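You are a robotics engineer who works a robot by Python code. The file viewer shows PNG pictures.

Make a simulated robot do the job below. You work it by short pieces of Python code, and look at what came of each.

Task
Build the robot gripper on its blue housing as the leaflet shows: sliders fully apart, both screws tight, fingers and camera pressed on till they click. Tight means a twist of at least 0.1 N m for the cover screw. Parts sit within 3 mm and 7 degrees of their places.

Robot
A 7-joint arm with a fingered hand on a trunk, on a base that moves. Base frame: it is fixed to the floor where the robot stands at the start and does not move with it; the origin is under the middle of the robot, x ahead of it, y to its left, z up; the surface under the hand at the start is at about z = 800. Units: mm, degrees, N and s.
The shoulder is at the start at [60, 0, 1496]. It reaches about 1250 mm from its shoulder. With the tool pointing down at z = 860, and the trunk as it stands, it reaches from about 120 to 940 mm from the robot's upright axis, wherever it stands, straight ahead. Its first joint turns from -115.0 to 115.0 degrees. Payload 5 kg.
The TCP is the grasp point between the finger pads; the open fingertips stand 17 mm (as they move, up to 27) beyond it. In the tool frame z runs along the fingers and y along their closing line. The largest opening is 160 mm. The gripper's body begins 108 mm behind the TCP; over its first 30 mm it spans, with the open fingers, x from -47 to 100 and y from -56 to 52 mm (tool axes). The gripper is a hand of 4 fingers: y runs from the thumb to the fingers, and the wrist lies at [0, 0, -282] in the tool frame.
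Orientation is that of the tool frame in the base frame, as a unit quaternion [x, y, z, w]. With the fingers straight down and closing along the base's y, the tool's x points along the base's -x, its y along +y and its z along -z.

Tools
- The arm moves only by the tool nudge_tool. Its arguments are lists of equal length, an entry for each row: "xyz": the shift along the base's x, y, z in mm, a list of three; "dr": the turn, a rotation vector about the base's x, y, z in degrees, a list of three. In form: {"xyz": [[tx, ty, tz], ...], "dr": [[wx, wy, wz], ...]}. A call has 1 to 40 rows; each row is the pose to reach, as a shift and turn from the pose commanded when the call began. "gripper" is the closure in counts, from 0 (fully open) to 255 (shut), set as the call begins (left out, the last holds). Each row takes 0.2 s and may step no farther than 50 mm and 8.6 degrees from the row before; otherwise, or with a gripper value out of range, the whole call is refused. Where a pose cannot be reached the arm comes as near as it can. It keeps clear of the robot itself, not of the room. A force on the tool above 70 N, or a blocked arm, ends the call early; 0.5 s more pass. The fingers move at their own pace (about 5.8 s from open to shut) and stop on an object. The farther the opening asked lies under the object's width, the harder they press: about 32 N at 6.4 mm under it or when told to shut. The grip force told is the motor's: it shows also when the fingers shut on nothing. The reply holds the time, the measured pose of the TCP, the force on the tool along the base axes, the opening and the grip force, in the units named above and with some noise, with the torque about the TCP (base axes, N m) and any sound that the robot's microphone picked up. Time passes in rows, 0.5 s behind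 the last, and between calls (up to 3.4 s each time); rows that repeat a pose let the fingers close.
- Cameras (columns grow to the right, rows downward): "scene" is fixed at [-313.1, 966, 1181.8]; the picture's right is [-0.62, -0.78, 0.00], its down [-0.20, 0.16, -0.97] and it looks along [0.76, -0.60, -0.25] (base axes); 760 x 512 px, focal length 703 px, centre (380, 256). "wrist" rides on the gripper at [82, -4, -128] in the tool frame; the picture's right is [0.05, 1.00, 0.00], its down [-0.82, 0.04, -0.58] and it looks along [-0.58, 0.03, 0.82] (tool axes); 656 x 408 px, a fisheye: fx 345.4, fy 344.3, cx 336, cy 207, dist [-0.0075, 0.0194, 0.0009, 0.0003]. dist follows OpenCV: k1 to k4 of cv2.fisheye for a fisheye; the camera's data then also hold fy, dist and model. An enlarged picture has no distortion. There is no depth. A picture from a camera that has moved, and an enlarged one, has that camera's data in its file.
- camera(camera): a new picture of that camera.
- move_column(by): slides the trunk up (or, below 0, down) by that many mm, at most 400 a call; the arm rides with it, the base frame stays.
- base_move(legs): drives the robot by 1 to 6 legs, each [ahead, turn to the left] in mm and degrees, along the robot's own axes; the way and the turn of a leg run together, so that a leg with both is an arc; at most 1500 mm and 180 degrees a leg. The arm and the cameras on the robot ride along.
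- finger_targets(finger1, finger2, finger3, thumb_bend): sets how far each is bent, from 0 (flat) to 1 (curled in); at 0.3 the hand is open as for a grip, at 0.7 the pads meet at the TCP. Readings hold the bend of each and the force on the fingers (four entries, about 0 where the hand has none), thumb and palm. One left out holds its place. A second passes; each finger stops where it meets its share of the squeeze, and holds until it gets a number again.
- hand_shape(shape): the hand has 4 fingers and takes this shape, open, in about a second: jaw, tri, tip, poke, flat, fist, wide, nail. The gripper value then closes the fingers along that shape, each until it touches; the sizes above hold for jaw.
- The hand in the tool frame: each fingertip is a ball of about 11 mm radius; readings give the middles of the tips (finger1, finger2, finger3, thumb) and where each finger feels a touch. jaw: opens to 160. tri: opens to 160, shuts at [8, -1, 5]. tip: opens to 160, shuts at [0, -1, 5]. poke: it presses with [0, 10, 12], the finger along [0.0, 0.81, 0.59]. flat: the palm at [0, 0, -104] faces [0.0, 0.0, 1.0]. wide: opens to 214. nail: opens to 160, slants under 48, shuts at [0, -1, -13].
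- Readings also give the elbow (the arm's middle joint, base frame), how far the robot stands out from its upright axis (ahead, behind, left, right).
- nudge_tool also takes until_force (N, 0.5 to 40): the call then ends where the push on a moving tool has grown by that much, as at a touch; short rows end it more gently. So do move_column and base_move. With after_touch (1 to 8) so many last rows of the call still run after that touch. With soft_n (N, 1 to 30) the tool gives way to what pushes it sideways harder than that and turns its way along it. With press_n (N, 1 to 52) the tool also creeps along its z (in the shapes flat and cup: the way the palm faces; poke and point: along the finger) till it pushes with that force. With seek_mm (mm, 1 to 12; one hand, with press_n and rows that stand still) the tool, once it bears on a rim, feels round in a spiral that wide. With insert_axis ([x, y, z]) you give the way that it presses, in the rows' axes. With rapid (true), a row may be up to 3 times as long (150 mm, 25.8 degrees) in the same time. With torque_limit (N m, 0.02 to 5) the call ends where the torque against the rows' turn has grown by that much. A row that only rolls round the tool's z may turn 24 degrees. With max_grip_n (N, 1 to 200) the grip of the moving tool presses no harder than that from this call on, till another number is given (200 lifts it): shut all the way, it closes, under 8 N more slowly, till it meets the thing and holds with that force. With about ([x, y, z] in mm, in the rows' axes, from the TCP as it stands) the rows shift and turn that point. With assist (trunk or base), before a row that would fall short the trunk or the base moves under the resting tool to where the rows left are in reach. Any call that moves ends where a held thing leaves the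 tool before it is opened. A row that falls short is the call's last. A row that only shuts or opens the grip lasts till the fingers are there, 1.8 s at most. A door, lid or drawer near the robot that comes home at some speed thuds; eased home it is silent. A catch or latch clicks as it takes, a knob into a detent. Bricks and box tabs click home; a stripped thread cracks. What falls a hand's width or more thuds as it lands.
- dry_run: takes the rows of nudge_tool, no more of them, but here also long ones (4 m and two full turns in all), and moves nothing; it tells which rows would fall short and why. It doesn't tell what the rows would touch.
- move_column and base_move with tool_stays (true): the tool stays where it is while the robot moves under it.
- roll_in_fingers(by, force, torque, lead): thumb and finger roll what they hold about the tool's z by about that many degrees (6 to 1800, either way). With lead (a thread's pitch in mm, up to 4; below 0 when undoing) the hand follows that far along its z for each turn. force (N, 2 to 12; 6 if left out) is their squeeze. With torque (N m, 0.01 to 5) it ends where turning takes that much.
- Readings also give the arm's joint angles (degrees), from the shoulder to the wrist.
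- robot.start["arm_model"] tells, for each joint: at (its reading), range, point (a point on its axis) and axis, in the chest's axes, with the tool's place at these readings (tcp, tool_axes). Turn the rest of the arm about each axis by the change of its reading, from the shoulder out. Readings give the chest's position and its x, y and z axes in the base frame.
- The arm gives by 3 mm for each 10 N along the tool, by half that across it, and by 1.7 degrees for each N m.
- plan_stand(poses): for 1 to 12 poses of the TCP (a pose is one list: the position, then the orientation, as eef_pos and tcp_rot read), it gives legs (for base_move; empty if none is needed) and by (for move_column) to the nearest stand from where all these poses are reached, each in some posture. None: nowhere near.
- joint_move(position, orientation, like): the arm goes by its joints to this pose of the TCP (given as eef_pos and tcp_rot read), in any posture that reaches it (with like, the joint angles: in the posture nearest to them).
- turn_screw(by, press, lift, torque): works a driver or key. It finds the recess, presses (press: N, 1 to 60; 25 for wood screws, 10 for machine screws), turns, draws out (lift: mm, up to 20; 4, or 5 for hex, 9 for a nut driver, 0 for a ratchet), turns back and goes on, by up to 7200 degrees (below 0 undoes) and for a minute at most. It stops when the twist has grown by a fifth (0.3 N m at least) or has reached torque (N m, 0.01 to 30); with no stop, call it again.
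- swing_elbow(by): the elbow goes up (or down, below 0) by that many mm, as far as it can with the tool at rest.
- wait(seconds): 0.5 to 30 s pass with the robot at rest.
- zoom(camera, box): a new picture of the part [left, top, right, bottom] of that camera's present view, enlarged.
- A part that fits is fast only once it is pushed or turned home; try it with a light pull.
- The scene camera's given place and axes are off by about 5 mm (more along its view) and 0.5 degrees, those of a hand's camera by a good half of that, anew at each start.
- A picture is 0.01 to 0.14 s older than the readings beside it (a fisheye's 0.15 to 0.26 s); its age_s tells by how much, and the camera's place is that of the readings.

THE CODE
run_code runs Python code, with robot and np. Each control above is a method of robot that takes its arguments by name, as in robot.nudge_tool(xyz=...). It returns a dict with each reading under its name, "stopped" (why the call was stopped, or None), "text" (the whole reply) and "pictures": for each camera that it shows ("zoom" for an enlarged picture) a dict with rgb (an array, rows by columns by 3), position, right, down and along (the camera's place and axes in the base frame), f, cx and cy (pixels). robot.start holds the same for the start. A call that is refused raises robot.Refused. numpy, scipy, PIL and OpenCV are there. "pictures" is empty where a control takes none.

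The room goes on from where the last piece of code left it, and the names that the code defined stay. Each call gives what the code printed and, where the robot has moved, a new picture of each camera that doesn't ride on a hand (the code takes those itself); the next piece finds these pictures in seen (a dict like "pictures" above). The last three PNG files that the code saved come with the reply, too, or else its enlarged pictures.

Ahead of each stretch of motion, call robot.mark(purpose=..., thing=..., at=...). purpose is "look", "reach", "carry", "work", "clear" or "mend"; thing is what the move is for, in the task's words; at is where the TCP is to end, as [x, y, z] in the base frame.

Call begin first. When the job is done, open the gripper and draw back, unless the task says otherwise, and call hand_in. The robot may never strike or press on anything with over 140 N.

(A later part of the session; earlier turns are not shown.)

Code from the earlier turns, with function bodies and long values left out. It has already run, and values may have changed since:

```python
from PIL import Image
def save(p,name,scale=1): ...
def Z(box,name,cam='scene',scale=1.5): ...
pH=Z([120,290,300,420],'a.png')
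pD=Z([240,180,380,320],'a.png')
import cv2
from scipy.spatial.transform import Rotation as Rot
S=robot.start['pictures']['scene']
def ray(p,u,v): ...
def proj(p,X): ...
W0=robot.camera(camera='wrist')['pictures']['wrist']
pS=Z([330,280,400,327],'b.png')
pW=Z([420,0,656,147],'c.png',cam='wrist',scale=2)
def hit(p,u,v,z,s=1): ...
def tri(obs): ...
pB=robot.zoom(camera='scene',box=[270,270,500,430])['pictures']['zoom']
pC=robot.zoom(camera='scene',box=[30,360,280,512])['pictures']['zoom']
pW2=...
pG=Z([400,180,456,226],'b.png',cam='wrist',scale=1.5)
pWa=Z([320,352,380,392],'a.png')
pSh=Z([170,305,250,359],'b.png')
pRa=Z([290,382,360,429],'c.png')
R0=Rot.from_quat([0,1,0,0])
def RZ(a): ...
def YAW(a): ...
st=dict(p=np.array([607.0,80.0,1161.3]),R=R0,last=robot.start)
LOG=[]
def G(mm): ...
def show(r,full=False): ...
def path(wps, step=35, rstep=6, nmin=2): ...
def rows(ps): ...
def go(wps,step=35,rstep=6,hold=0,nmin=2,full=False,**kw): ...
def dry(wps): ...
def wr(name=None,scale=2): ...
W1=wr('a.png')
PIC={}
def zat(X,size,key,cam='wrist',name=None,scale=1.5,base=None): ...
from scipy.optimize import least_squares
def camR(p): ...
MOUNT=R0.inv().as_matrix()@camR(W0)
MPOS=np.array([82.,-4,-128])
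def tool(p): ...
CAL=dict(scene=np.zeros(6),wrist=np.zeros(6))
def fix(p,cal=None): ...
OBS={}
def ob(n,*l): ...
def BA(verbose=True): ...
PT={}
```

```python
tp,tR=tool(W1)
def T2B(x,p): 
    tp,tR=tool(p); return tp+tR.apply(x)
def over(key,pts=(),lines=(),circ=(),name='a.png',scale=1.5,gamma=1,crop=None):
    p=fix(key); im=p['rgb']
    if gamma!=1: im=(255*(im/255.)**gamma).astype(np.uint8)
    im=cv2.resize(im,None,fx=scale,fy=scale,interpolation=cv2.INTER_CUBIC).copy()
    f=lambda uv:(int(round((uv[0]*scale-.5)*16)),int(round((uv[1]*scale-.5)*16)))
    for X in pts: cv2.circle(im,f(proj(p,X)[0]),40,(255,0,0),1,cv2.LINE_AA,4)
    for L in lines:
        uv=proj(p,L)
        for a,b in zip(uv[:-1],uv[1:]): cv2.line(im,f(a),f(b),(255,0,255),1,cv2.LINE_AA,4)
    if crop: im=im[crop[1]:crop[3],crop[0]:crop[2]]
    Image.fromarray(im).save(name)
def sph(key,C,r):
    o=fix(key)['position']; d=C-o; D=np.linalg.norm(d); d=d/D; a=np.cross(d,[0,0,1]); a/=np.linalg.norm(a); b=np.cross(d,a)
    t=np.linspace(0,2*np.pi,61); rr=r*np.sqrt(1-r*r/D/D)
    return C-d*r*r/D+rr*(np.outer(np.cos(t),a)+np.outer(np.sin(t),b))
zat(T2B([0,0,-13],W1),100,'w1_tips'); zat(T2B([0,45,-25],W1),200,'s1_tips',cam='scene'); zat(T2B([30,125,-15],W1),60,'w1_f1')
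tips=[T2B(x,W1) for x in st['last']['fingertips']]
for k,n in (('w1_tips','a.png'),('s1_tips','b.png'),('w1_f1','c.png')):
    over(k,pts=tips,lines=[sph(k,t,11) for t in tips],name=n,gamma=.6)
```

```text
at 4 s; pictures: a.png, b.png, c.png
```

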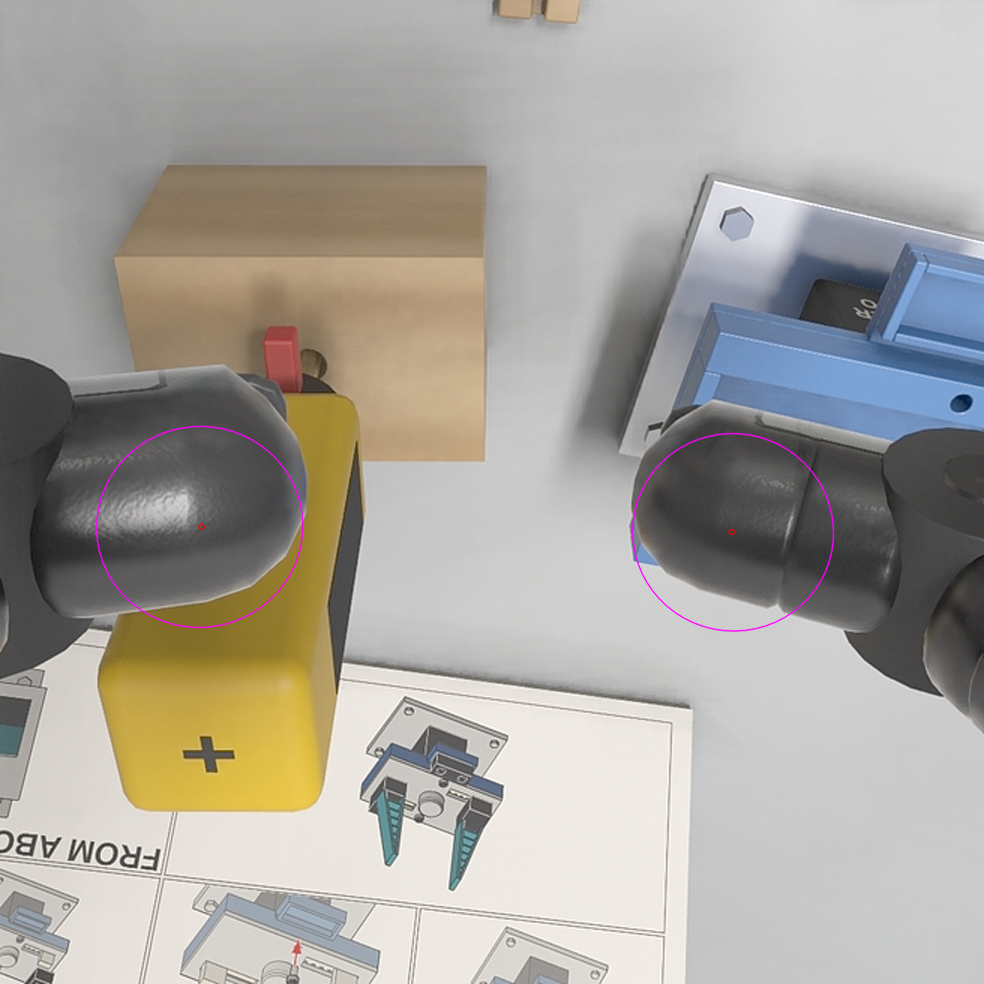

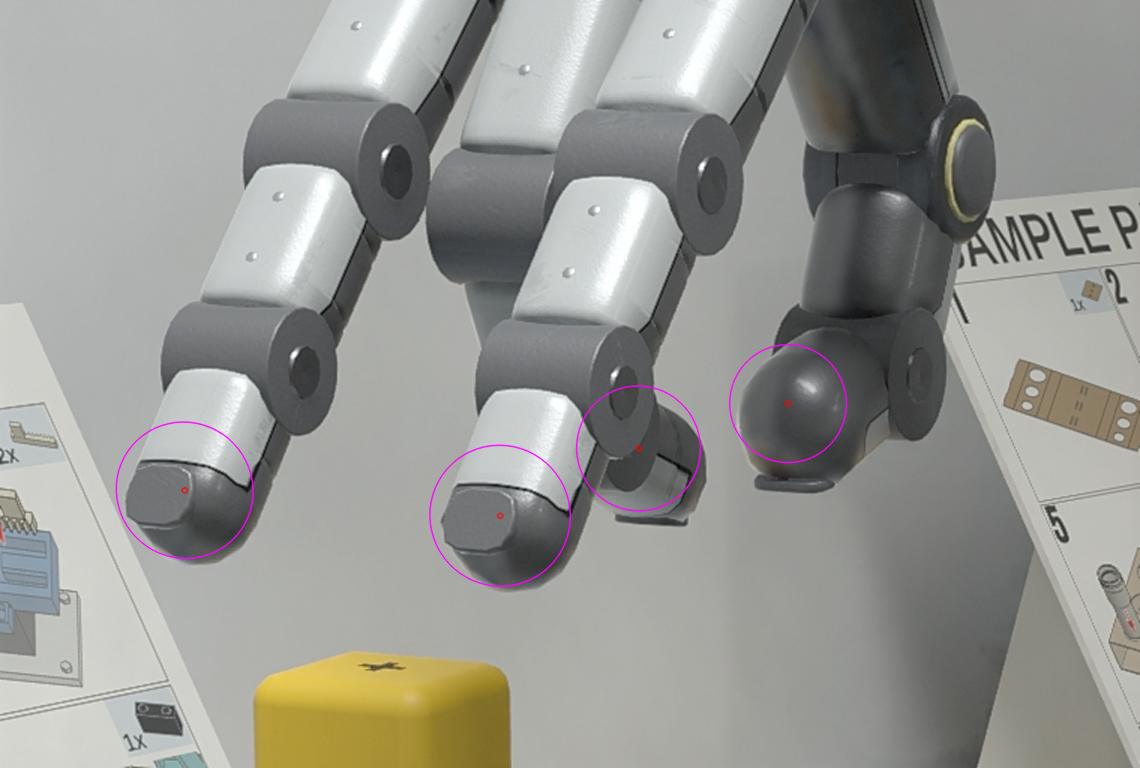

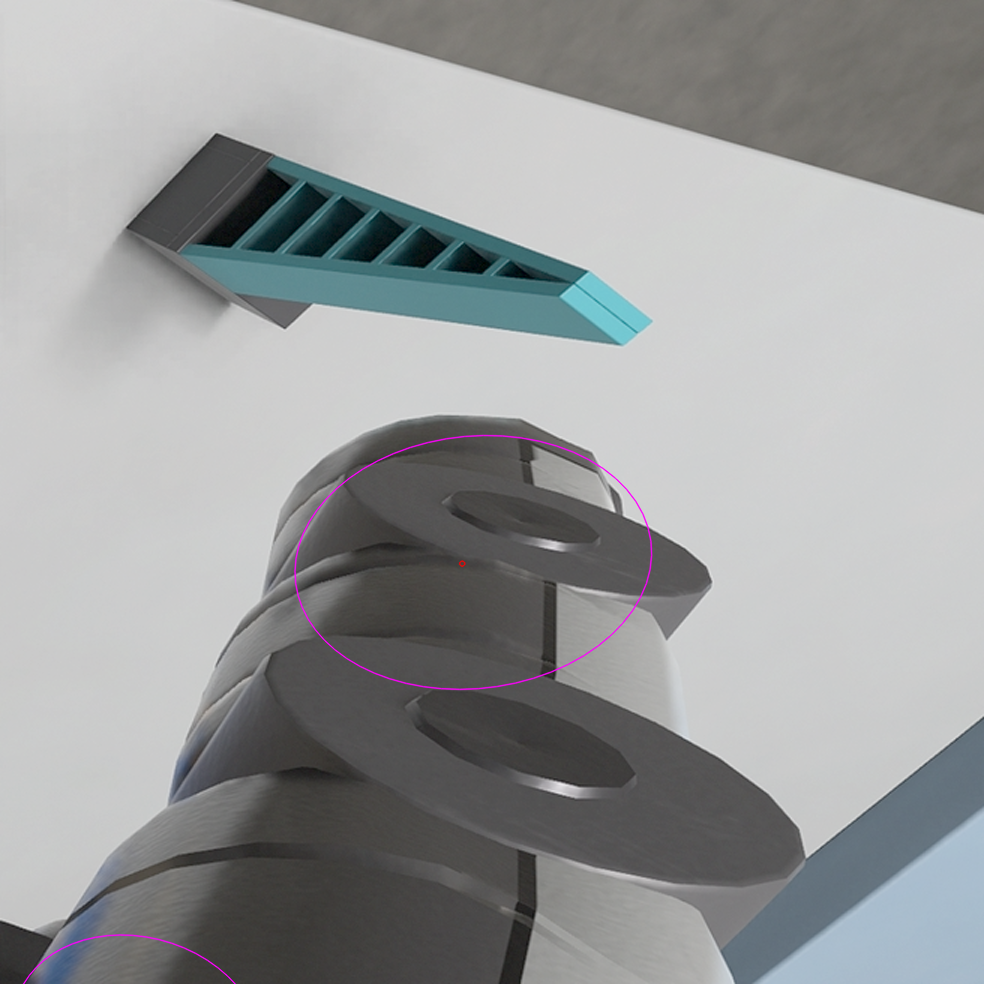

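```python
KN=[('w1_tips',730/1.5,500/1.5,T2B([0,28.5,-13],W1),.6),('w1_tips',194/1.5,484/1.5,T2B([0,-31,-14],W1),.8),
    ('s1_tips',507/1.5,523/1.5,T2B([30,125.2,-14.9],W1),1.2),('s1_tips',190/1.5,498/1.5,T2B([-30,125.2,-14.9],W1),1.2),('s1_tips',803/1.5,415/1.5,T2B([0,-31,-14],W1),1.5)]
def BA(verbose=True):
    names=[n for n in OBS if len(OBS[n])>1]
    X0=np.array([tri([(fix(k),u,v,1) for k,u,v in OBS[n]])[0] for n in names])
    def res(x,detail=False):
        cal=dict(scene=x[:6],wrist=x[6:12]); X=x[12:].reshape(-1,3); F={}; out=[];D={}
        for n,Xi in zip(names,X):
            for k,u,v in OBS[n]:
                if k not in F: F[k]=fix(k,cal)
                o,d=ray(F[k],u,v); w=Xi-o; e=w-d*(w@d); sig=0.1+np.linalg.norm(w)*0.0003
                out.append(e/sig); D.setdefault(n,[]).append((k,round(float(np.linalg.norm(e)),2)))
        for k,u,v,Xi,sig in KN:
            o,d=ray(fix(k,cal),u,v); w=Xi-o; e=w-d*(w@d); out.append(e/sig); D.setdefault('KN',[]).append((k,e.round(2)))
        if detail: return D
        out.append(x[:6]/np.array([5,5,8,.5,.5,.5])); out.append(x[6:12]/np.array([3,3,4,.3,.3,.3]))
        return np.concatenate(out)
    s=least_squares(res,np.r_[CAL['scene'],CAL['wrist'],X0.ravel()])
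    CAL['scene']=s.x[:6];CAL['wrist']=s.x[6:12]
    sd=np.sqrt(np.diag(np.linalg.inv(s.jac.T@s.jac)))
    print('cost',s.cost,CAL,'sd',sd[:12]); D=res(s.x,True)
    PT.update(dict(zip(names,s.x[12:].reshape(-1,3))))
    if verbose:
        for i,n in enumerate(names): print(n,PT[n],sd[12+3*i:15+3*i],D[n])
        print(D['KN'])
BA()
w=PT['washer']
r=go([([w[0],w[1],900],YAW(25))],hold=1)
W2=wr('a.png'); print(tool(W2)[0],(tool(W2)[1]*st['R'].inv()).as_rotvec(degrees=True))
zat(w,70,'w2_washer',name='b.png');zat([430,540,830],170,'w2_bl',name='c.png');zat([315,550,810],110,'w2_rackA');zat([372,385,830],100,'w2_fingB');zat([410,600,870],170,'w2_hous');zat([455,230,814],190,'w2_cover');
```

```text
cost 17.122136334371653 {'scene': array([-5.96, -7.53, -2.81, -0.36,  0.03,  0.04]), 'wrist': array([ 1.97,  0.05,  0.58,  0.2 , -0.06,  0.16])} sd [1.81 2.07 1.95 0.13 0.13 0.2  0.54 0.61 0.98 0.17 0.12 0.03]
cv_h1 [422.4  221.16 814.51] [1.   0.87 1.34] [('pW', 0.18), ('pB', 0.18), ('w1_cover', 0.13)]
cv_h2 [488.61 246.22 814.39] [1.05 0.96 1.24] [('pW', 0.1), ('pB', 0.5), ('w1_cover', 0.07)]
cv_nl [390.24 288.39 815.2 ] [0.93 0.87 1.24] [('pW', 0.09), ('pB', 0.15), ('w1_cover', 0.03)]
cv_fl [468.14 318.1  814.33] [1.   0.99 1.12] [('pW', 0.28), ('pB', 0.73), ('w1_cover', 0.24)]
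cv_fr [521.14 179.   813.61] [1.14 0.94 1.38] [('pW', 0.4), ('pB', 0.51), ('w1_cover', 0.29)]
cv_nr [443.12 149.51 813.83] [1.15 1.05 1.66] [('pB', 0.18), ('w1_cover', 0.05)]
bl_br [494.95 395.12 800.36] [1.03 1.09 1.03] [('pW2', 0.03), ('pB', 0.09), ('w1_wash', 0.02)]
bl_bl [446.43 487.34 800.81] [0.96 1.09 0.98] [('pW2', 0.14), ('pB', 0.1), ('w1_wash', 0.1)]
bl_tr [494.99 394.94 869.64] [0.9  0.93 0.94] [('pW2', 0.08), ('pD', 0.24), ('w1_wash', 0.08)]
bl_tl [446.62 487.38 870.05] [0.85 0.92 0.89] [('pW2', 0.14), ('pD', 0.11), ('w1_wash', 0.07)]
washer [377.6  471.05 814.46] [0.87 0.97 1.01] [('pW', 0.36), ('pWa', 0.16), ('w1_wash', 0.22)]
bolt [422.36 567.41 812.85] [0.91 1.1  0.96] [('pW2', 0.08), ('pH', 0.15), ('w1_hous', 0.07)]
h_near [415.43 624.7  889.43] [0.82 0.98 0.92] [('pSh', 0.17), ('w1_hous', 0.06)]
h_nr [428.28 550.95 889.44] [0.83 0.9  0.88] [('pH', 0.2), ('w1_hous', 0.06)]
h_nl [390.72 695.04 889.81] [0.81 1.05 0.98] [('pH', 0.35), ('w1_hous', 0.15)]
lens1 [292.92 671.76 825.89] [0.76 1.09 1.02] [('pC', 0.07), ('w1_hous', 0.04)]
lens2 [311.19 693.15 825.87] [0.78 1.14 1.03] [('pC', 0.0), ('w1_hous', 0.0)]
screw1 [589.32 281.75 820.36] [1.14 1.09 1.14] [('pS', 0.75), ('pW', 0.19), ('w1_cover', 0.35)]
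[('w1_tips', array([0.29, 0.3 , 0.32])), ('w1_tips', array([0.34, 0.22, 0.27])), ('s1_tips', array([-0.59, -0.69, -0.74])), ('s1_tips', array([-0.58, -0.8 , -0.75])), ('s1_tips', array([-0.04, -0.05, -0.01]))]
t 6.5 cmd [377.6  471.05 900.  ] meas [376.0, 469.8, 899.4] rerr [-0.06 -0.25 -0.29] F [0.9, 0.1, -0.7] T [0.01, 0.0, 0.0] gap 36.8 grip 0.0 stop None
   {"joints allow a turn about the tool's z of": [300.0, -180.0]}
[379.71 471.19 900.22] [-0.05 -0.2  -0.22]
at 6 s; pictures: scene, a.png, b.png, c.png
```

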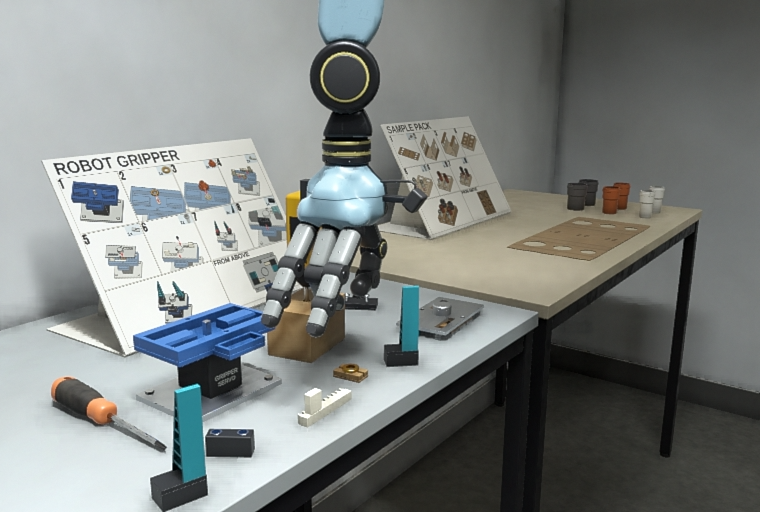

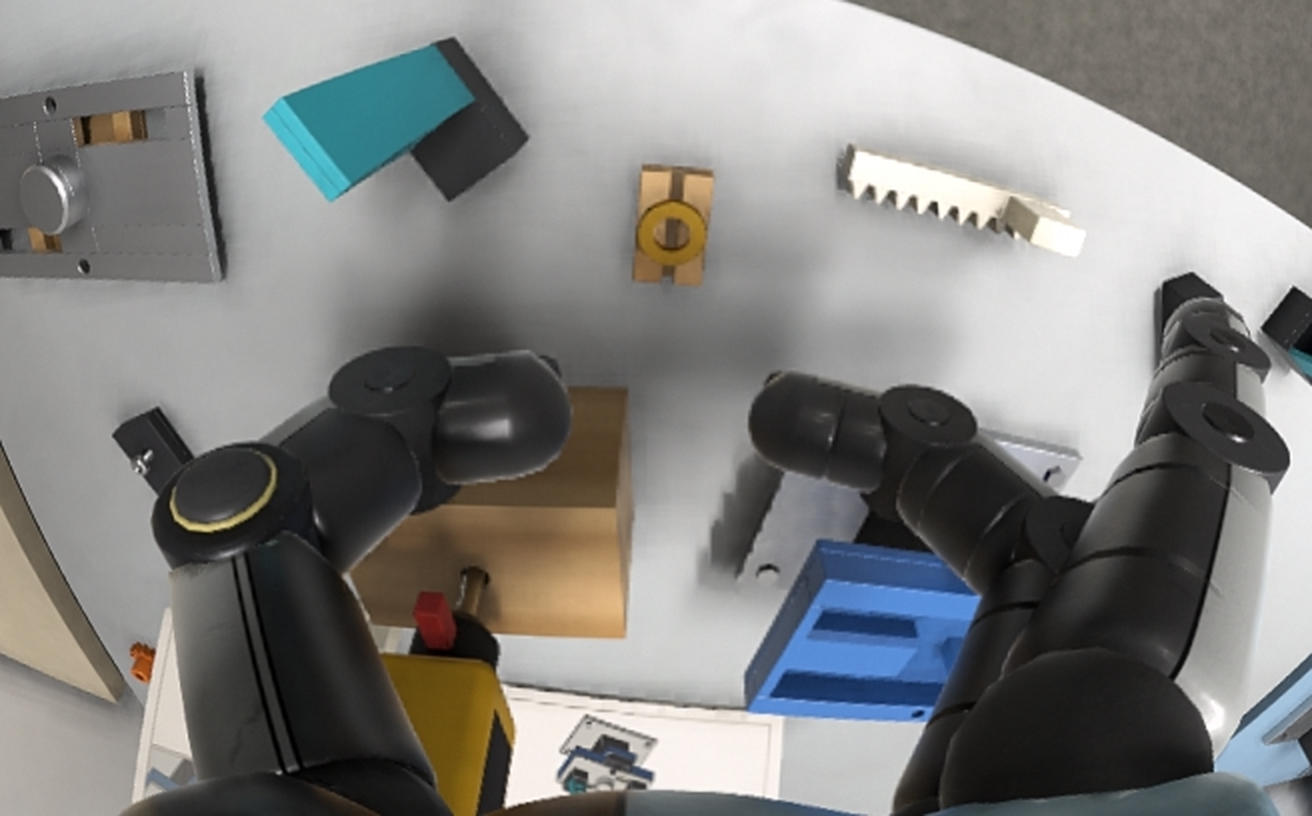

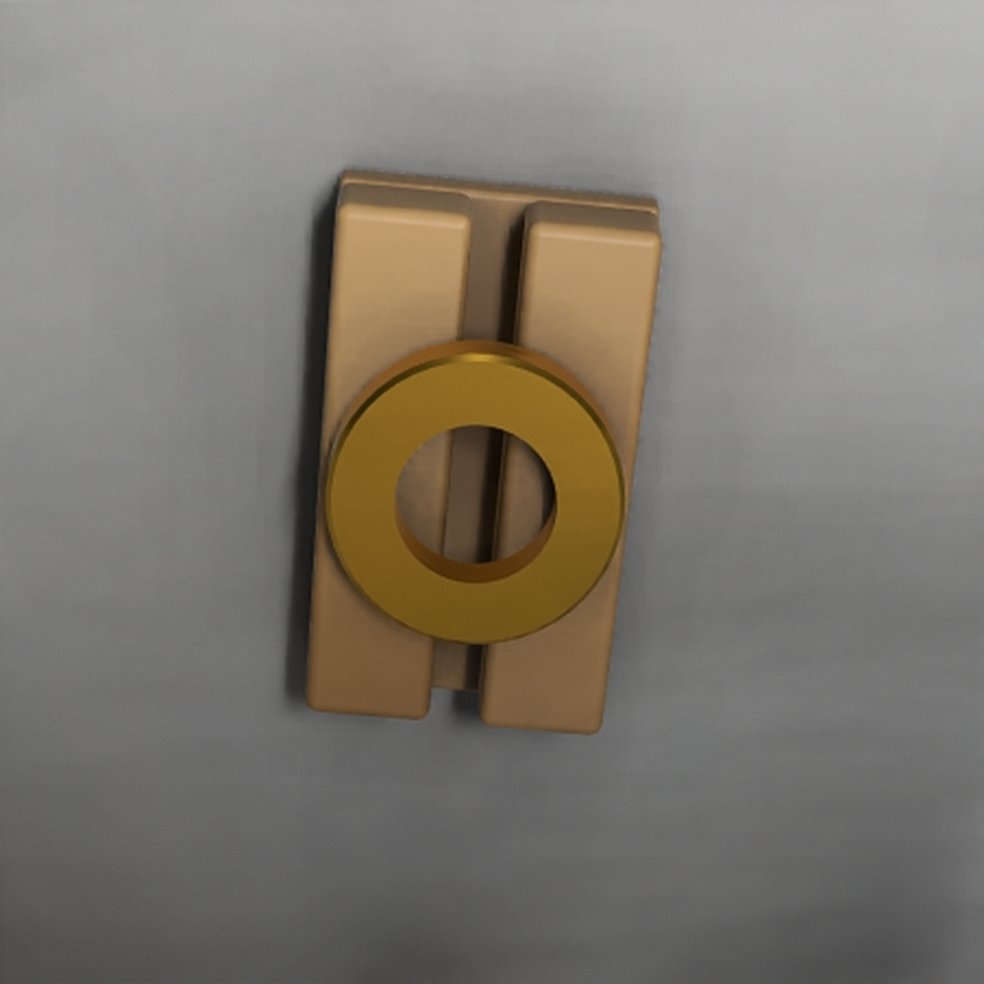

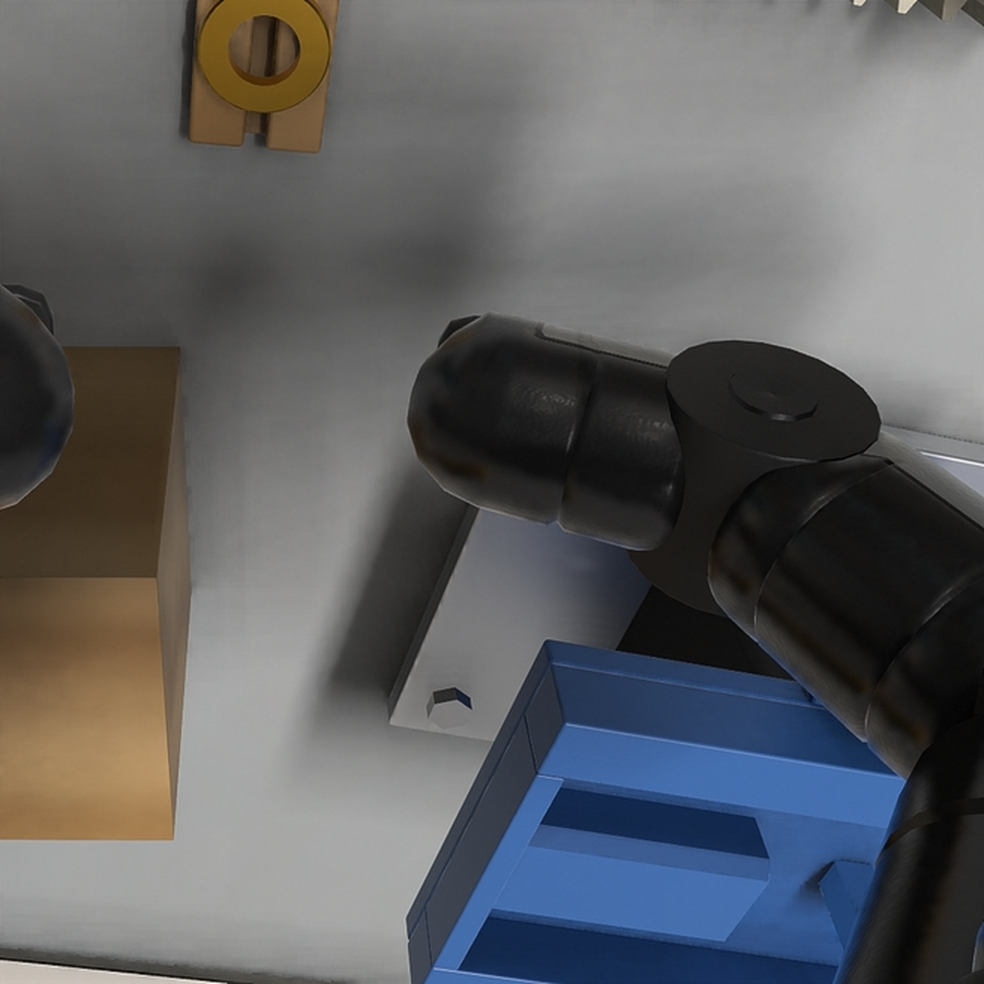

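```python
ob('washer',('w2_washer',476,504,1.5)); ob('bl_bl',('w2_bl',180,347,1.5)); ob('bl_tl',('w2_bl',157,578,1.5)); ob('h_nr',('w2_bl',564,724,1.5))
ob('bl_tfl',('w2_bl',173,839,1.5),('w1_tips',484,461,1.5),('pD',329,705,1.5))
BA()
zat(T2B([0,0,-10],W2),110,'s2_tips',cam='scene')
L=[]
for y in (-19.4,17.4):
    L.append([T2B([-7,y,-2],W2),T2B([7,y,-2],W2)])
over('s2_tips',lines=L,name='a.png',gamma=.6)
zat(T2B([0,0,-8],W2),75,'w2_tips'); over('w2_tips',lines=L,name='b.png',gamma=.5)
z=PT['washer'][2]; p=fix('w2_washer')
print('OD',np.linalg.norm(hit(p,326,500,z,1.5)-hit(p,626,505,z,1.5)),'ID',np.linalg.norm(hit(p,395,500,z,1.5)-hit(p,557,505,z,1.5)), 'stand',np.linalg.norm(hit(p,316,500,z-4,1.5)-hit(p,629,505,z-4,1.5)))
```

```text
cost 79.45736888772345 {'scene': array([-6.08, -9.75, -3.48, -0.59, -0.06, -0.13]), 'wrist': array([2.07, 1.91, 3.91, 0.53, 0.05, 0.19])} sd [1.38 1.92 1.76 0.11 0.09 0.12 0.44 0.44 0.89 0.07 0.04 0.03]
cv_h1 [422.97 222.58 812.63] [0.68 0.51 1.02] [('pW', 0.45), ('pB', 0.24), ('w1_cover', 0.36)]
cv_h2 [489.21 247.73 812.12] [0.73 0.55 1.  ] [('pW', 0.26), ('pB', 0.54), ('w1_cover', 0.08)]
cv_nl [390.73 289.86 813.65] [0.67 0.52 1.  ] [('pW', 0.36), ('pB', 0.23), ('w1_cover', 0.27)]
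cv_fl [468.61 319.67 812.34] [0.73 0.56 0.97] [('pW', 0.3), ('pB', 0.89), ('w1_cover', 0.31)]
cv_fr [521.87 180.42 811.02] [0.74 0.55 1.04] [('pW', 0.2), ('pB', 0.34), ('w1_cover', 0.14)]
cv_nr [444.01 150.9  811.65] [0.8  0.76 1.29] [('pB', 0.28), ('w1_cover', 0.08)]
bl_br [495.25 396.71 798.33] [0.79 0.6  0.97] [('pW2', 0.11), ('pB', 0.22), ('w1_wash', 0.11)]
bl_bl [446.36 489.   798.72] [0.77 0.58 0.93] [('pW2', 0.41), ('pB', 0.2), ('w1_wash', 0.58), ('w2_bl', 0.44)]
bl_tr [495.66 396.56 867.63] [0.74 0.57 0.9 ] [('pW2', 0.07), ('pD', 0.19), ('w1_wash', 0.02)]
bl_tl [446.96 489.13 867.88] [0.74 0.55 0.85] [('pW2', 0.43), ('pD', 0.39), ('w1_wash', 0.58), ('w2_bl', 0.43)]
washer [377.61 472.66 812.98] [0.69 0.54 0.95] [('pW', 0.42), ('pWa', 0.3), ('w1_wash', 0.81), ('w2_washer', 0.35)]
bolt [422.6  568.77 811.37] [0.78 0.65 0.93] [('pW2', 0.58), ('pH', 0.41), ('w1_hous', 0.32)]
h_near [416.33 625.92 887.37] [0.76 0.66 0.84] [('pSh', 0.23), ('w1_hous', 0.08)]
h_nr [428.7  552.6  887.03] [0.72 0.59 0.8 ] [('pH', 0.53), ('w1_hous', 0.68), ('w2_bl', 0.48)]
h_nl [391.63 696.24 887.77] [0.77 0.73 0.84] [('pH', 0.24), ('w1_hous', 0.11)]
lens1 [293.49 672.88 824.29] [0.72 0.72 0.95] [('pC', 0.24), ('w1_hous', 0.12)]
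lens2 [311.75 694.31 824.14] [0.74 0.75 0.95] [('pC', 0.1), ('w1_hous', 0.05)]
screw1 [590.02 283.37 817.47] [0.81 0.61 1.01] [('pS', 0.89), ('pW', 0.21), ('w1_cover', 0.4)]
bl_tfl [508.96 521.19 866.66] [0.84 0.59 0.86] [('w2_bl', 0.49), ('w1_tips', 0.56), ('pD', 0.74)]
[('w1_tips', array([-0.59,  0.09, -0.26])), ('w1_tips', array([-0.06, -1.25, -0.13])), ('s1_tips', array([-1.38, -2.11,  0.19])), ('s1_tips', array([-1.31, -2.37,  0.42])), ('s1_tips', array([-1.07, -1.68,  1.42]))]
OD 22.44567086207273 ID 12.125041764828033 stand 23.857735545288893
at 6 s; pictures: a.png, b.png
```

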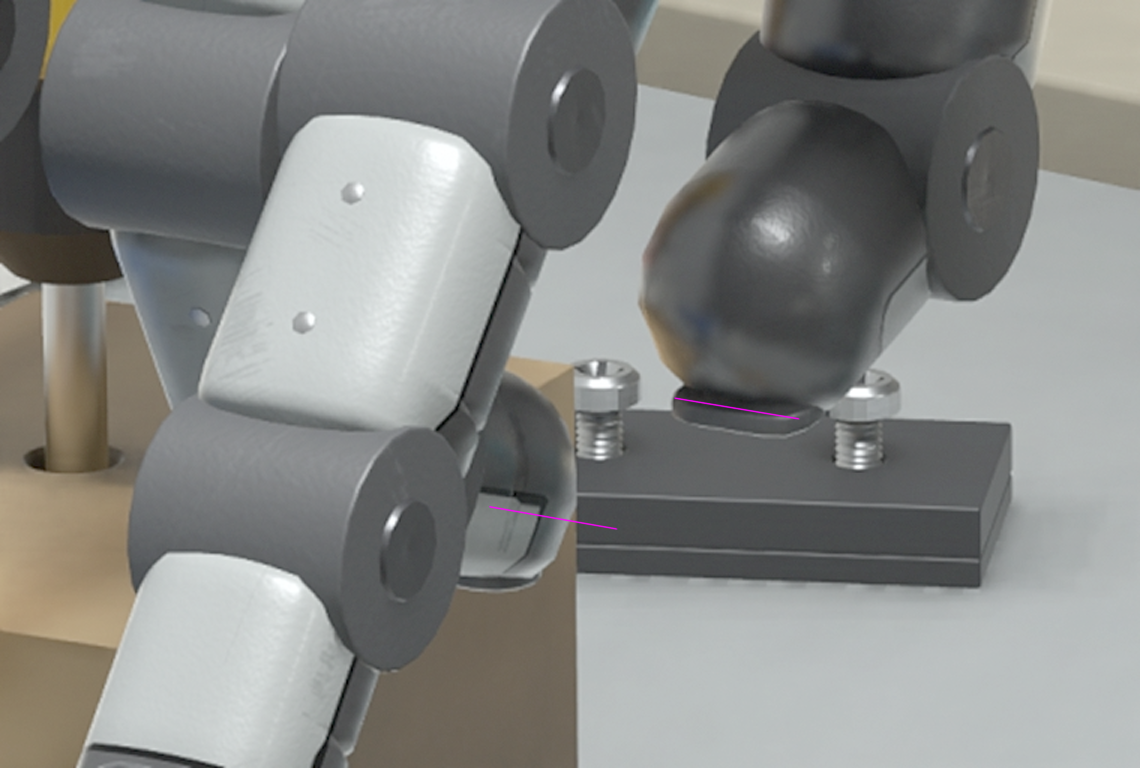

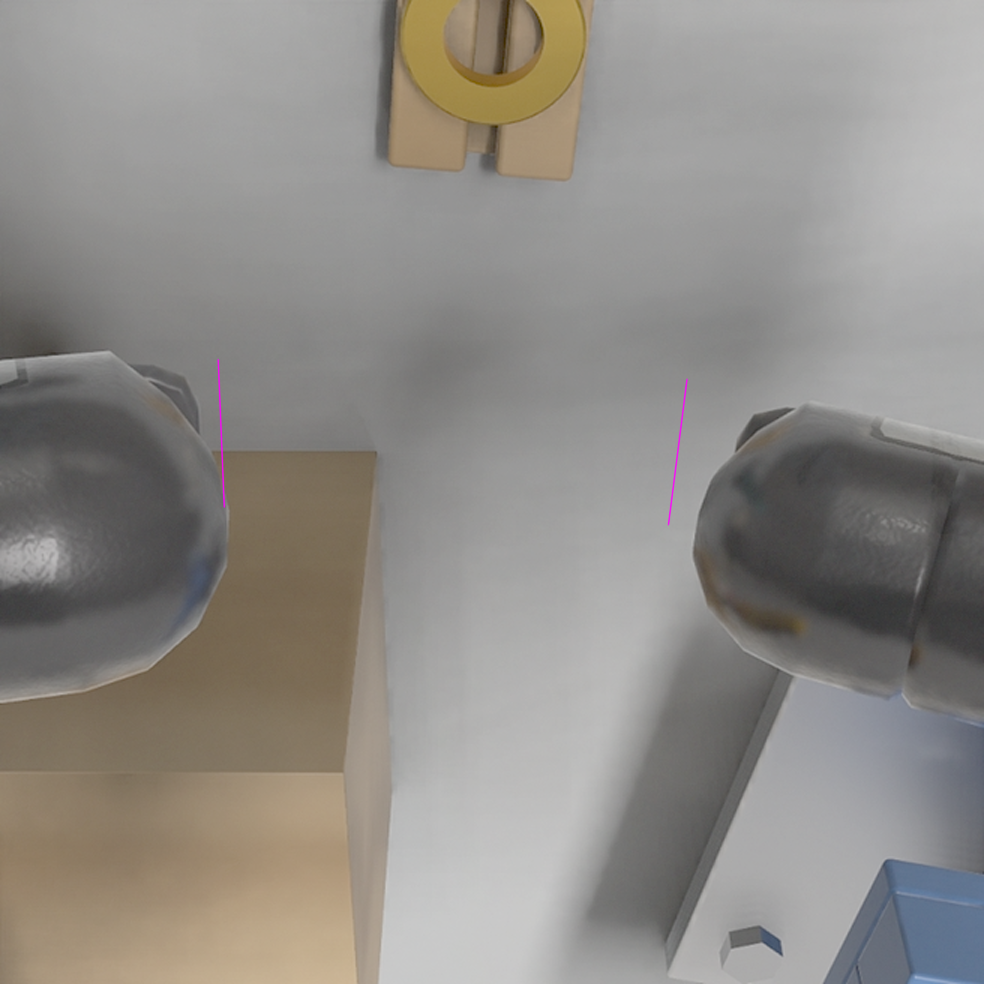

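```python
STOP={}
def sid(p): return tuple(np.round(p['position'],1))+tuple(np.round(p['along'],4))
def iscene(p): return p['position'][0]<-300
def tool0(p):
    R=camR(p)@MOUNT.T; return np.array(p['position'])-R@MPOS,Rot.from_matrix(R)
def tool(p,stop=None):
    if isinstance(p,str): p=PIC[p]
    t,R=tool0(p); s=(stop if stop is not None else STOP).get(sid(p))
    if s is not None: t=t+s[:3]; R=Rot.from_rotvec(s[3:],degrees=True)*R
    return t,R
def fix(p,cal=None,stop=None):
    if isinstance(p,str): p=PIC[p]
    q=dict(p)
    if iscene(p): c=(cal or CAL)['scene']; A=camR(p); o=np.array(p['position'])
    else:
        c=(cal or CAL)['wrist']; t,R=tool(p,stop); A=R.as_matrix()@MOUNT; o=t+R.apply(MPOS)
    q['position']=o+A@c[:3]; A=A@Rot.from_rotvec(c[3:6],degrees=True).as_matrix()
    q['right'],q['down'],q['along']=A.T; return q
KN=[('w1_tips',730/1.5,500/1.5,[0,28.5,-13],W1,.5),('w1_tips',194/1.5,484/1.5,[0,-31,-14],W1,.7),
    ('s1_tips',507/1.5,523/1.5,[30,125.2,-14.9],W1,1.2),('s1_tips',190/1.5,498/1.5,[-30,125.2,-14.9],W1,1.2),('s1_tips',803/1.5,415/1.5,[0,-31,-14],W1,1.5)]
LEVEL=[['cv_h1','cv_h2','cv_nl','cv_fl','cv_fr','cv_nr'],['bl_br','bl_bl'],['bl_tr','bl_tl','bl_tfl'],['h_near','h_nr','h_nl','h_far','h_fl','h_fr']]
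def BA(verbose=True):
    names=[n for n in OBS if len(OBS[n])>1]; ix={n:i for i,n in enumerate(names)}
    X0=np.array([tri([(fix(k),u,v,1) for k,u,v in OBS[n]])[0] for n in names])
    rep={}; oi=[];os_=[];od=[];ok=[]
    def loc(k,u,v):
        q=dict(PIC[k]); q['right'],q['down'],q['along']=np.eye(3); return ray(q,u,v)[1]
    def key(k):
        s='scene' if iscene(PIC[k]) else sid(PIC[k]); rep.setdefault(s,PIC[k]); return s
    for n in names:
        for k,u,v in OBS[n]: oi.append(ix[n]); os_.append(key(k)); od.append(loc(k,u,v)); ok.append(k)
    kn=[(key(k),loc(k,u,v),np.array(x,float),W,sg) for k,u,v,x,W,sg in KN]
    for k,u,v,x,W,sg in KN: rep.setdefault(sid(W),W)
    al=list(rep); stops=[s for s in al if s!='scene']; ns=len(stops); oi=np.array(oi); od=np.array(od); oc=np.array([al.index(s) for s in os_])
    T0={s:tool0(rep[s]) for s in stops}; t0=np.array([T0[s][0] for s in stops]); r0=np.array([T0[s][1].as_matrix() for s in stops]); AS=camR(S); wi=[al.index(s) for s in stops]; si=al.index('scene')
    def res(x,detail=False):
        sp=x[12:12+6*ns].reshape(-1,6); X=x[12+6*ns:].reshape(-1,3)
        t=t0+sp[:,:3]; R=Rot.from_rotvec(sp[:,3:],degrees=True).as_matrix()@r0
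        O=np.zeros((len(al),3));A=np.zeros((len(al),3,3))
        O[wi]=t+R@(MPOS+MOUNT@x[6:9]); A[wi]=R@(MOUNT@Rot.from_rotvec(x[9:12],degrees=True).as_matrix())
        O[si]=S['position']+AS@x[:3]; A[si]=AS@Rot.from_rotvec(x[3:6],degrees=True).as_matrix()
        d=np.einsum('nij,nj->ni',A[oc],od); w=X[oi]-O[oc]; e=w-d*np.sum(w*d,1)[:,None]
        out=[(e/(0.1+np.linalg.norm(w,axis=1)*0.0003)[:,None]).ravel()]; ke=[]
        for s,dl,xt,W,sg in kn:
            j=stops.index(sid(W)); c=al.index(s); w=t[j]+R[j]@xt-O[c]; dd=A[c]@dl; ee=w-dd*(w@dd); out.append(ee/sg); ke.append(ee)
        if detail: return np.linalg.norm(e,axis=1),np.array(ke)
        for L in LEVEL:
            z=X[[ix[n] for n in L if n in ix],2]; out.append((z-z.mean())/.25)
        out+= [x[:6]/np.array([5,5,8,.5,.5,.5]),x[6:12]/np.array([3,3,4,.3,.3,.3]),(sp/np.array([.5,.5,.5,.1,.1,.1])).ravel()]
        return np.concatenate(out)
    s=least_squares(res,np.r_[CAL['scene'],CAL['wrist'],np.ravel([STOP.get(s,np.zeros(6)) for s in stops]),X0.ravel()],loss='soft_l1',f_scale=2)
    CAL['scene']=s.x[:6];CAL['wrist']=s.x[6:12]; STOP.update(dict(zip(stops,s.x[12:12+6*ns].reshape(-1,6))))
    sd=np.sqrt(np.diag(np.linalg.inv(s.jac.T@s.jac)))
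    print('cost',round(s.cost,1),CAL,'sd',sd[:12]); e,ke=res(s.x,True)
    PT.update(dict(zip(names,s.x[12+6*ns:].reshape(-1,3))))
    for q in (stops if verbose is True else stops[-2:]): print(' stop',np.array(q[:3]),STOP[q])
    for n in (names if verbose is True else verbose or []): print(n,PT[n],[(ok[j],round(float(e[j]),2)) for j in np.where(oi==ix[n])[0]])
    if verbose is True: print(ke)
BA()
print(tool(W2)[0])
```

```text
cost 19.7 {'scene': array([-2.88, -4.16, -5.05, -0.15, -0.14, -0.02]), 'wrist': array([ 1.77, -0.04,  0.  ,  0.08, -0.01, -0.03])} sd [2.27 2.   2.31 0.12 0.14 0.14 0.51 0.54 0.96 0.15 0.13 0.1 ]
 stop [ 526.3   76.5 1288.4] [ 0.05  0.15  0.04  0.08 -0.03 -0.03]
 stop [ 308.8  417.5 1198.2] [-0.96  0.2  -0.   -0.08  0.04  0.04]
 stop [ 306.5  433.3 1028. ] [ 0.81 -0.4  -0.08 -0.   -0.03 -0.02]
cv_h1 [422.88 220.73 814.87] [('pW', 0.15), ('pB', 0.12), ('w1_cover', 0.12)]
cv_h2 [489.05 246.05 814.86] [('pW', 0.13), ('pB', 0.52), ('w1_cover', 0.03)]
cv_nl [390.48 287.89 815.05] [('pW', 0.17), ('pB', 0.26), ('w1_cover', 0.11)]
cv_fl [468.31 317.95 814.77] [('pW', 0.19), ('pB', 0.87), ('w1_cover', 0.17)]
cv_fr [521.7  178.97 814.68] [('pW', 0.33), ('pB', 0.67), ('w1_cover', 0.19)]
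cv_nr [443.72 149.31 814.78] [('pB', 0.36), ('w1_cover', 0.09)]
bl_br [494.93 395.19 800.53] [('pW2', 0.05), ('pB', 0.1), ('w1_wash', 0.04)]
bl_bl [446.04 487.43 800.57] [('pW2', 0.04), ('pB', 0.14), ('w1_wash', 0.08), ('w2_bl', 0.03)]
bl_tr [494.86 395.08 869.84] [('pW2', 0.15), ('pD', 0.25), ('w1_wash', 0.12)]
bl_tl [446.14 487.58 869.91] [('pW2', 0.15), ('pD', 0.14), ('w1_wash', 0.07), ('w2_bl', 0.04)]
washer [377.07 470.92 814.08] [('pW', 0.2), ('pWa', 0.09), ('w1_wash', 0.22), ('w2_washer', 0.06)]
bolt [421.62 567.65 812.45] [('pW2', 0.19), ('pH', 0.13), ('w1_hous', 0.14)]
h_near [414.26 625.14 889.1 ] [('pSh', 0.17), ('w1_hous', 0.08)]
h_nr [427.41 551.34 889.19] [('pH', 0.21), ('w1_hous', 0.09), ('w2_bl', 0.06)]
h_nl [389.24 695.63 889.18] [('pH', 0.39), ('w1_hous', 0.18)]
lens1 [291.39 671.82 825.  ] [('pC', 0.03), ('w1_hous', 0.02)]
lens2 [309.62 693.33 824.98] [('pC', 0.02), ('w1_hous', 0.01)]
screw1 [589.7  282.   820.94] [('pS', 0.92), ('pW', 0.13), ('w1_cover', 0.26)]
bl_tfl [507.81 519.83 869.81] [('w2_bl', 0.01), ('w1_tips', 0.03), ('pD', 0.11)]
[[ 0.24  0.2   0.24]
 [ 0.06  0.27  0.06]
 [-0.51 -0.64 -0.5 ]
 [-0.63 -0.91 -0.66]
 [-0.16 -0.16 -0.26]]
[380.53 470.79 900.14]
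at 6 s; pictures: none, as the robot has not moved
```

```python
def off(W): 
    t,R=tool(W); return st['p']-t
o=off(W2)
r=go([(np.array([376.7,471.8,811.0])+o,YAW(27))],step=20,gripper=G(26),hold=1)
W3=wr(); print(tool(W3)[0],r['fingertips'])
zat(PT['washer'],75,'w3_washer'); over('w3_washer',name='a.png',gamma=.6)
zat(PT['washer'],90,'s3_washer',cam='scene'); over('s3_washer',name='b.png',gamma=.6)
```

```text
t 8.4 cmd [373.77 472.07 810.86] meas [374.2, 471.9, 810.6] rerr [-0.22 -0.05 -0.18] F [0.1, -0.5, -0.6] T [-0.03, 0.02, 0.02] gap 25.3 grip 0.1 stop None
   {"joints allow a turn about the tool's z of": [300.0, -180.0]}
[375.71 472.12 812.39] [[29.8, 125.1, -14.9], [0.2, 22.9, -11.7], [-29.8, 125.3, -14.9], [-0.1, -25.5, -13.9]]
at 8 s; pictures: scene, a.png, b.png
```

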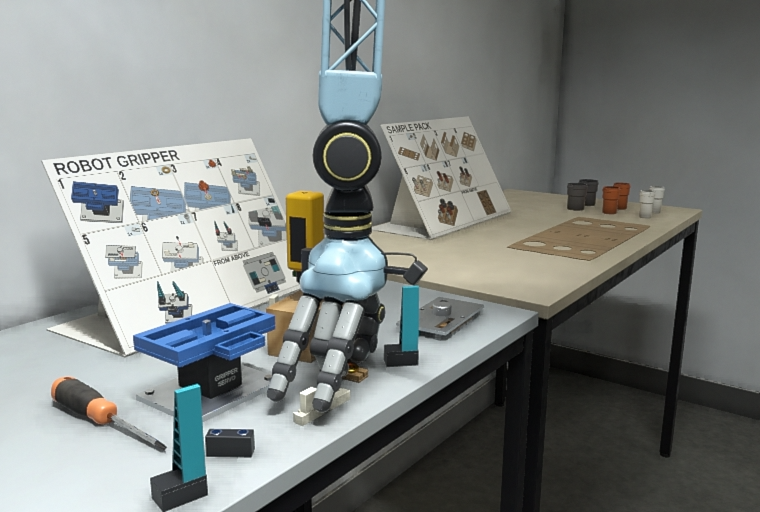

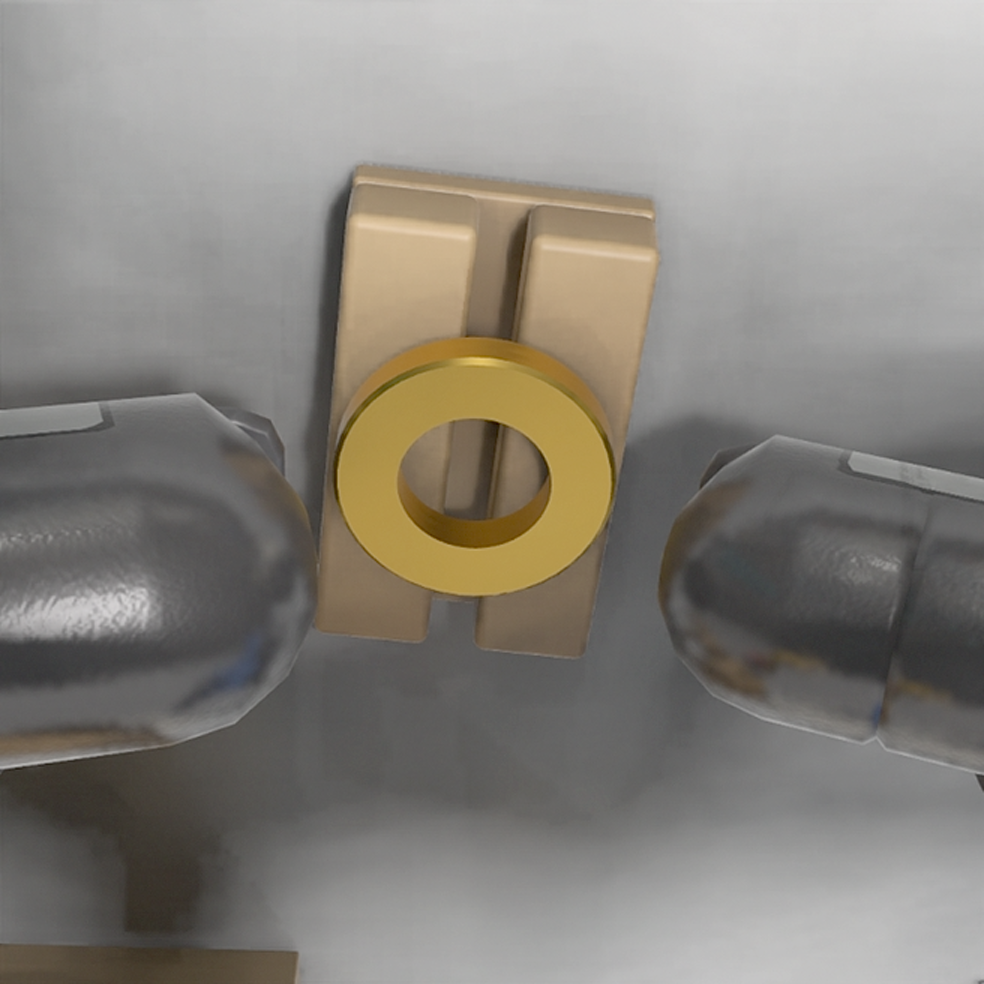

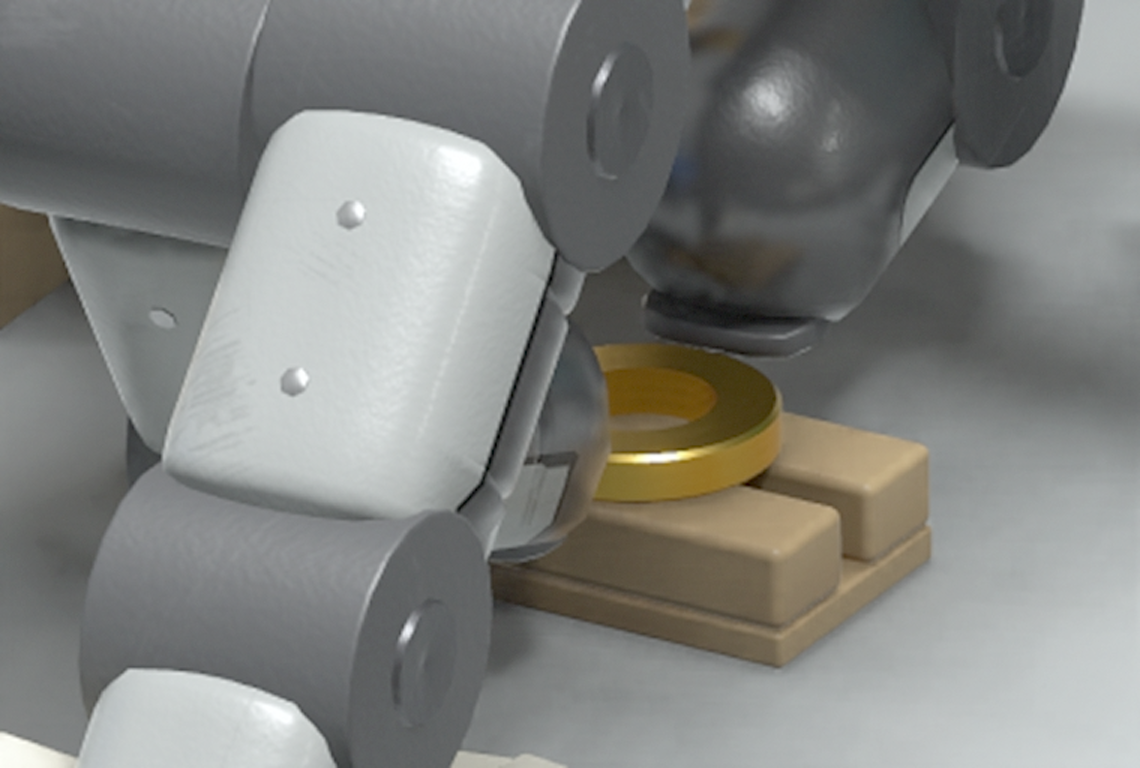

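```python
ob('washer',('w3_washer',475,484,1.5)); ob('bl_bl',('w3_washer',298,952,1.5))
ob('stand1',('w3_washer',654,199,1.5),('w2_washer',656,198,1.5),('pWa',747,595,1.5),('s3_washer',779,665,1.5))
ob('stand2',('w3_washer',357,165,1.5),('w2_washer',344,170,1.5),('pWa',918,472,1.5),('s3_washer',931,557,1.5))
BA(['washer','stand1','stand2']); print(tool(W3)[0])
def B2T(X,W):
    t,R=tool(W); return R.inv().apply(np.array(X)-t)
print('washer in tool',B2T(PT['washer'],W3))
X,e=tri([(fix('w3_washer'),272,422,1.5),(fix('s3_washer'),800,354,1.5)]); print(X,e,B2T(X,W3))
def hitplane(p,u,v,P,n,s=1.5):
    o,d=ray(p,u/s,v/s); return o+d*((np.array(P)-o)@n)/(d@n)
t,R=tool(W3); ny=R.apply([0,1,0])
for (u,v,y) in [(715,348,-16.3),(715,328,-16.3),(520,561,19),(550,552,17)]:
    X=hitplane(fix('s3_washer'),u,v,T2B([0,y,0],W3),ny); print(X,B2T(X,W3))
for u,v in [(285,465),(700,490)]: print(B2T(hit(fix('w3_washer'),u,v,813,1.5),W3))
```

```text
cost 22.4 {'scene': array([-2.41, -4.58, -5.67, -0.19, -0.14, -0.1 ]), 'wrist': array([ 1.8 ,  0.31,  0.13,  0.21, -0.01, -0.05])} sd [2.19 1.97 2.06 0.12 0.14 0.13 0.49 0.51 0.92 0.13 0.12 0.1 ]
 stop [ 306.5  433.3 1028. ] [ 0.18 -0.6  -0.08 -0.01 -0.01 -0.02]
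 stop [303.8 431.6 940.1] [ 0.67  0.2   0.04  0.    0.01 -0.  ]
washer [376.32 470.67 813.91] [('pW', 0.21), ('pWa', 0.09), ('w1_wash', 0.24), ('w2_washer', 0.02), ('w3_washer', 0.03)]
stand1 [353.33 473.94 800.19] [('w3_washer', 0.07), ('w2_washer', 0.08), ('pWa', 0.05), ('s3_washer', 0.2)]
stand2 [362.69 452.1  799.78] [('w3_washer', 0.06), ('w2_washer', 0.08), ('pWa', 0.1), ('s3_washer', 0.1)]
[376.38 472.32 812.43]
washer in tool [ 0.8  -1.45 -1.48]
[378.99 453.75 812.7 ] [0.93, 0.93] [  6.04 -17.75  -0.27]
[383.71 457.76 812.16] [  0.02 -16.3    0.3 ]
[383.7  457.76 813.89] [  0.03 -16.3   -1.44]
[367.1  488.91 808.35] [ 0.83 19.    4.04]
[366.58 486.41 808.59] [ 2.41 17.    3.8 ]
[  1.21 -16.65  -0.55]
[ 0.65 16.71 -0.61]
at 8 s; pictures: none, as the robot has not moved
```

```python
d=st['R'].apply([0.4,-1.1,1.1])
r=go([(st['p']+d,None)],nmin=1,hold=6,gripper=255,max_grip_n=6,full=True)
W4=wr(); print(tool(W4)[0])
zat(PT['washer'],75,'w4_washer'); over('w4_washer',name='a.png',gamma=.6)
zat(PT['washer'],90,'s4_washer',cam='scene'); over('s4_washer',name='b.png',gamma=.6)
```

```text
t 10.9 cmd [373.91 470.91 809.76] meas [373.3, 471.5, 811.3] rerr [ 0.33  0.08 -0.29] F [-0.4, 0.4, 1.8] T [0.25, 0.06, 0.01] gap 13.3 grip 6.0 stop None
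   {'mean force': [-0.01, 0.73, 1.44], 'touch': [[29.7, 101.7, 10.9], [1.3, 9.7, -2.0], [-30.5, 100.3, 11.6], [3.5, -13.5, -2.2]], "joints allow a turn about the tool's z of": [300.0, -180.0]}
time: 10.9
eef_pos: [373.3, 471.5, 811.3]
tcp_rot: [-0.231, 0.973, 0.003, 0.0]
wrist_force: [-0.4, 0.4, 1.8]
mean force: [-0.01, 0.73, 1.44]
torque: [0.25, 0.06, 0.01]
finger_gap: 13.3
grasp_force: 6.0
shape: nail
bend: [0.22, 0.72, 0.22, 0.56]
finger forces: [1.2, 4.8, 1.1, 0.1, 4.7, 0.0]
fingertips: [[29.4, 101.2, 2.1], [-0.4, 15.0, -11.5], [-30.2, 100.9, 2.1], [0.2, -21.2, -14.0]]
touch: [[29.7, 101.7, 10.9], [1.3, 9.7, -2.0], [-30.5, 100.3, 11.6], [3.5, -13.5, -2.2]]
joint angles: [-56.1, 78.8, 0.2, 98.3, 2.0, 2.7, -62.7]
elbow: [338.4, 415.2, 1552.6]
joints allow a turn about the tool's z of: [300.0, -180.0]
trunk travel left (down, up): [-851.0, 139.0]
robot x, y, heading: [0.7, -1.3, -0.1]
stands out: [440.0, 310.0, 592.0, 350.0]
chest position: [-0.1, -1.0, 1496.2]
chest axes: [[1.0, 0.0001, 0.0], [-0.0001, 1.0, -0.0003], [0.0, 0.0003, 1.0]]
[375.51 472.7  810.31]
at 11 s; pictures: scene, a.png, b.png
```

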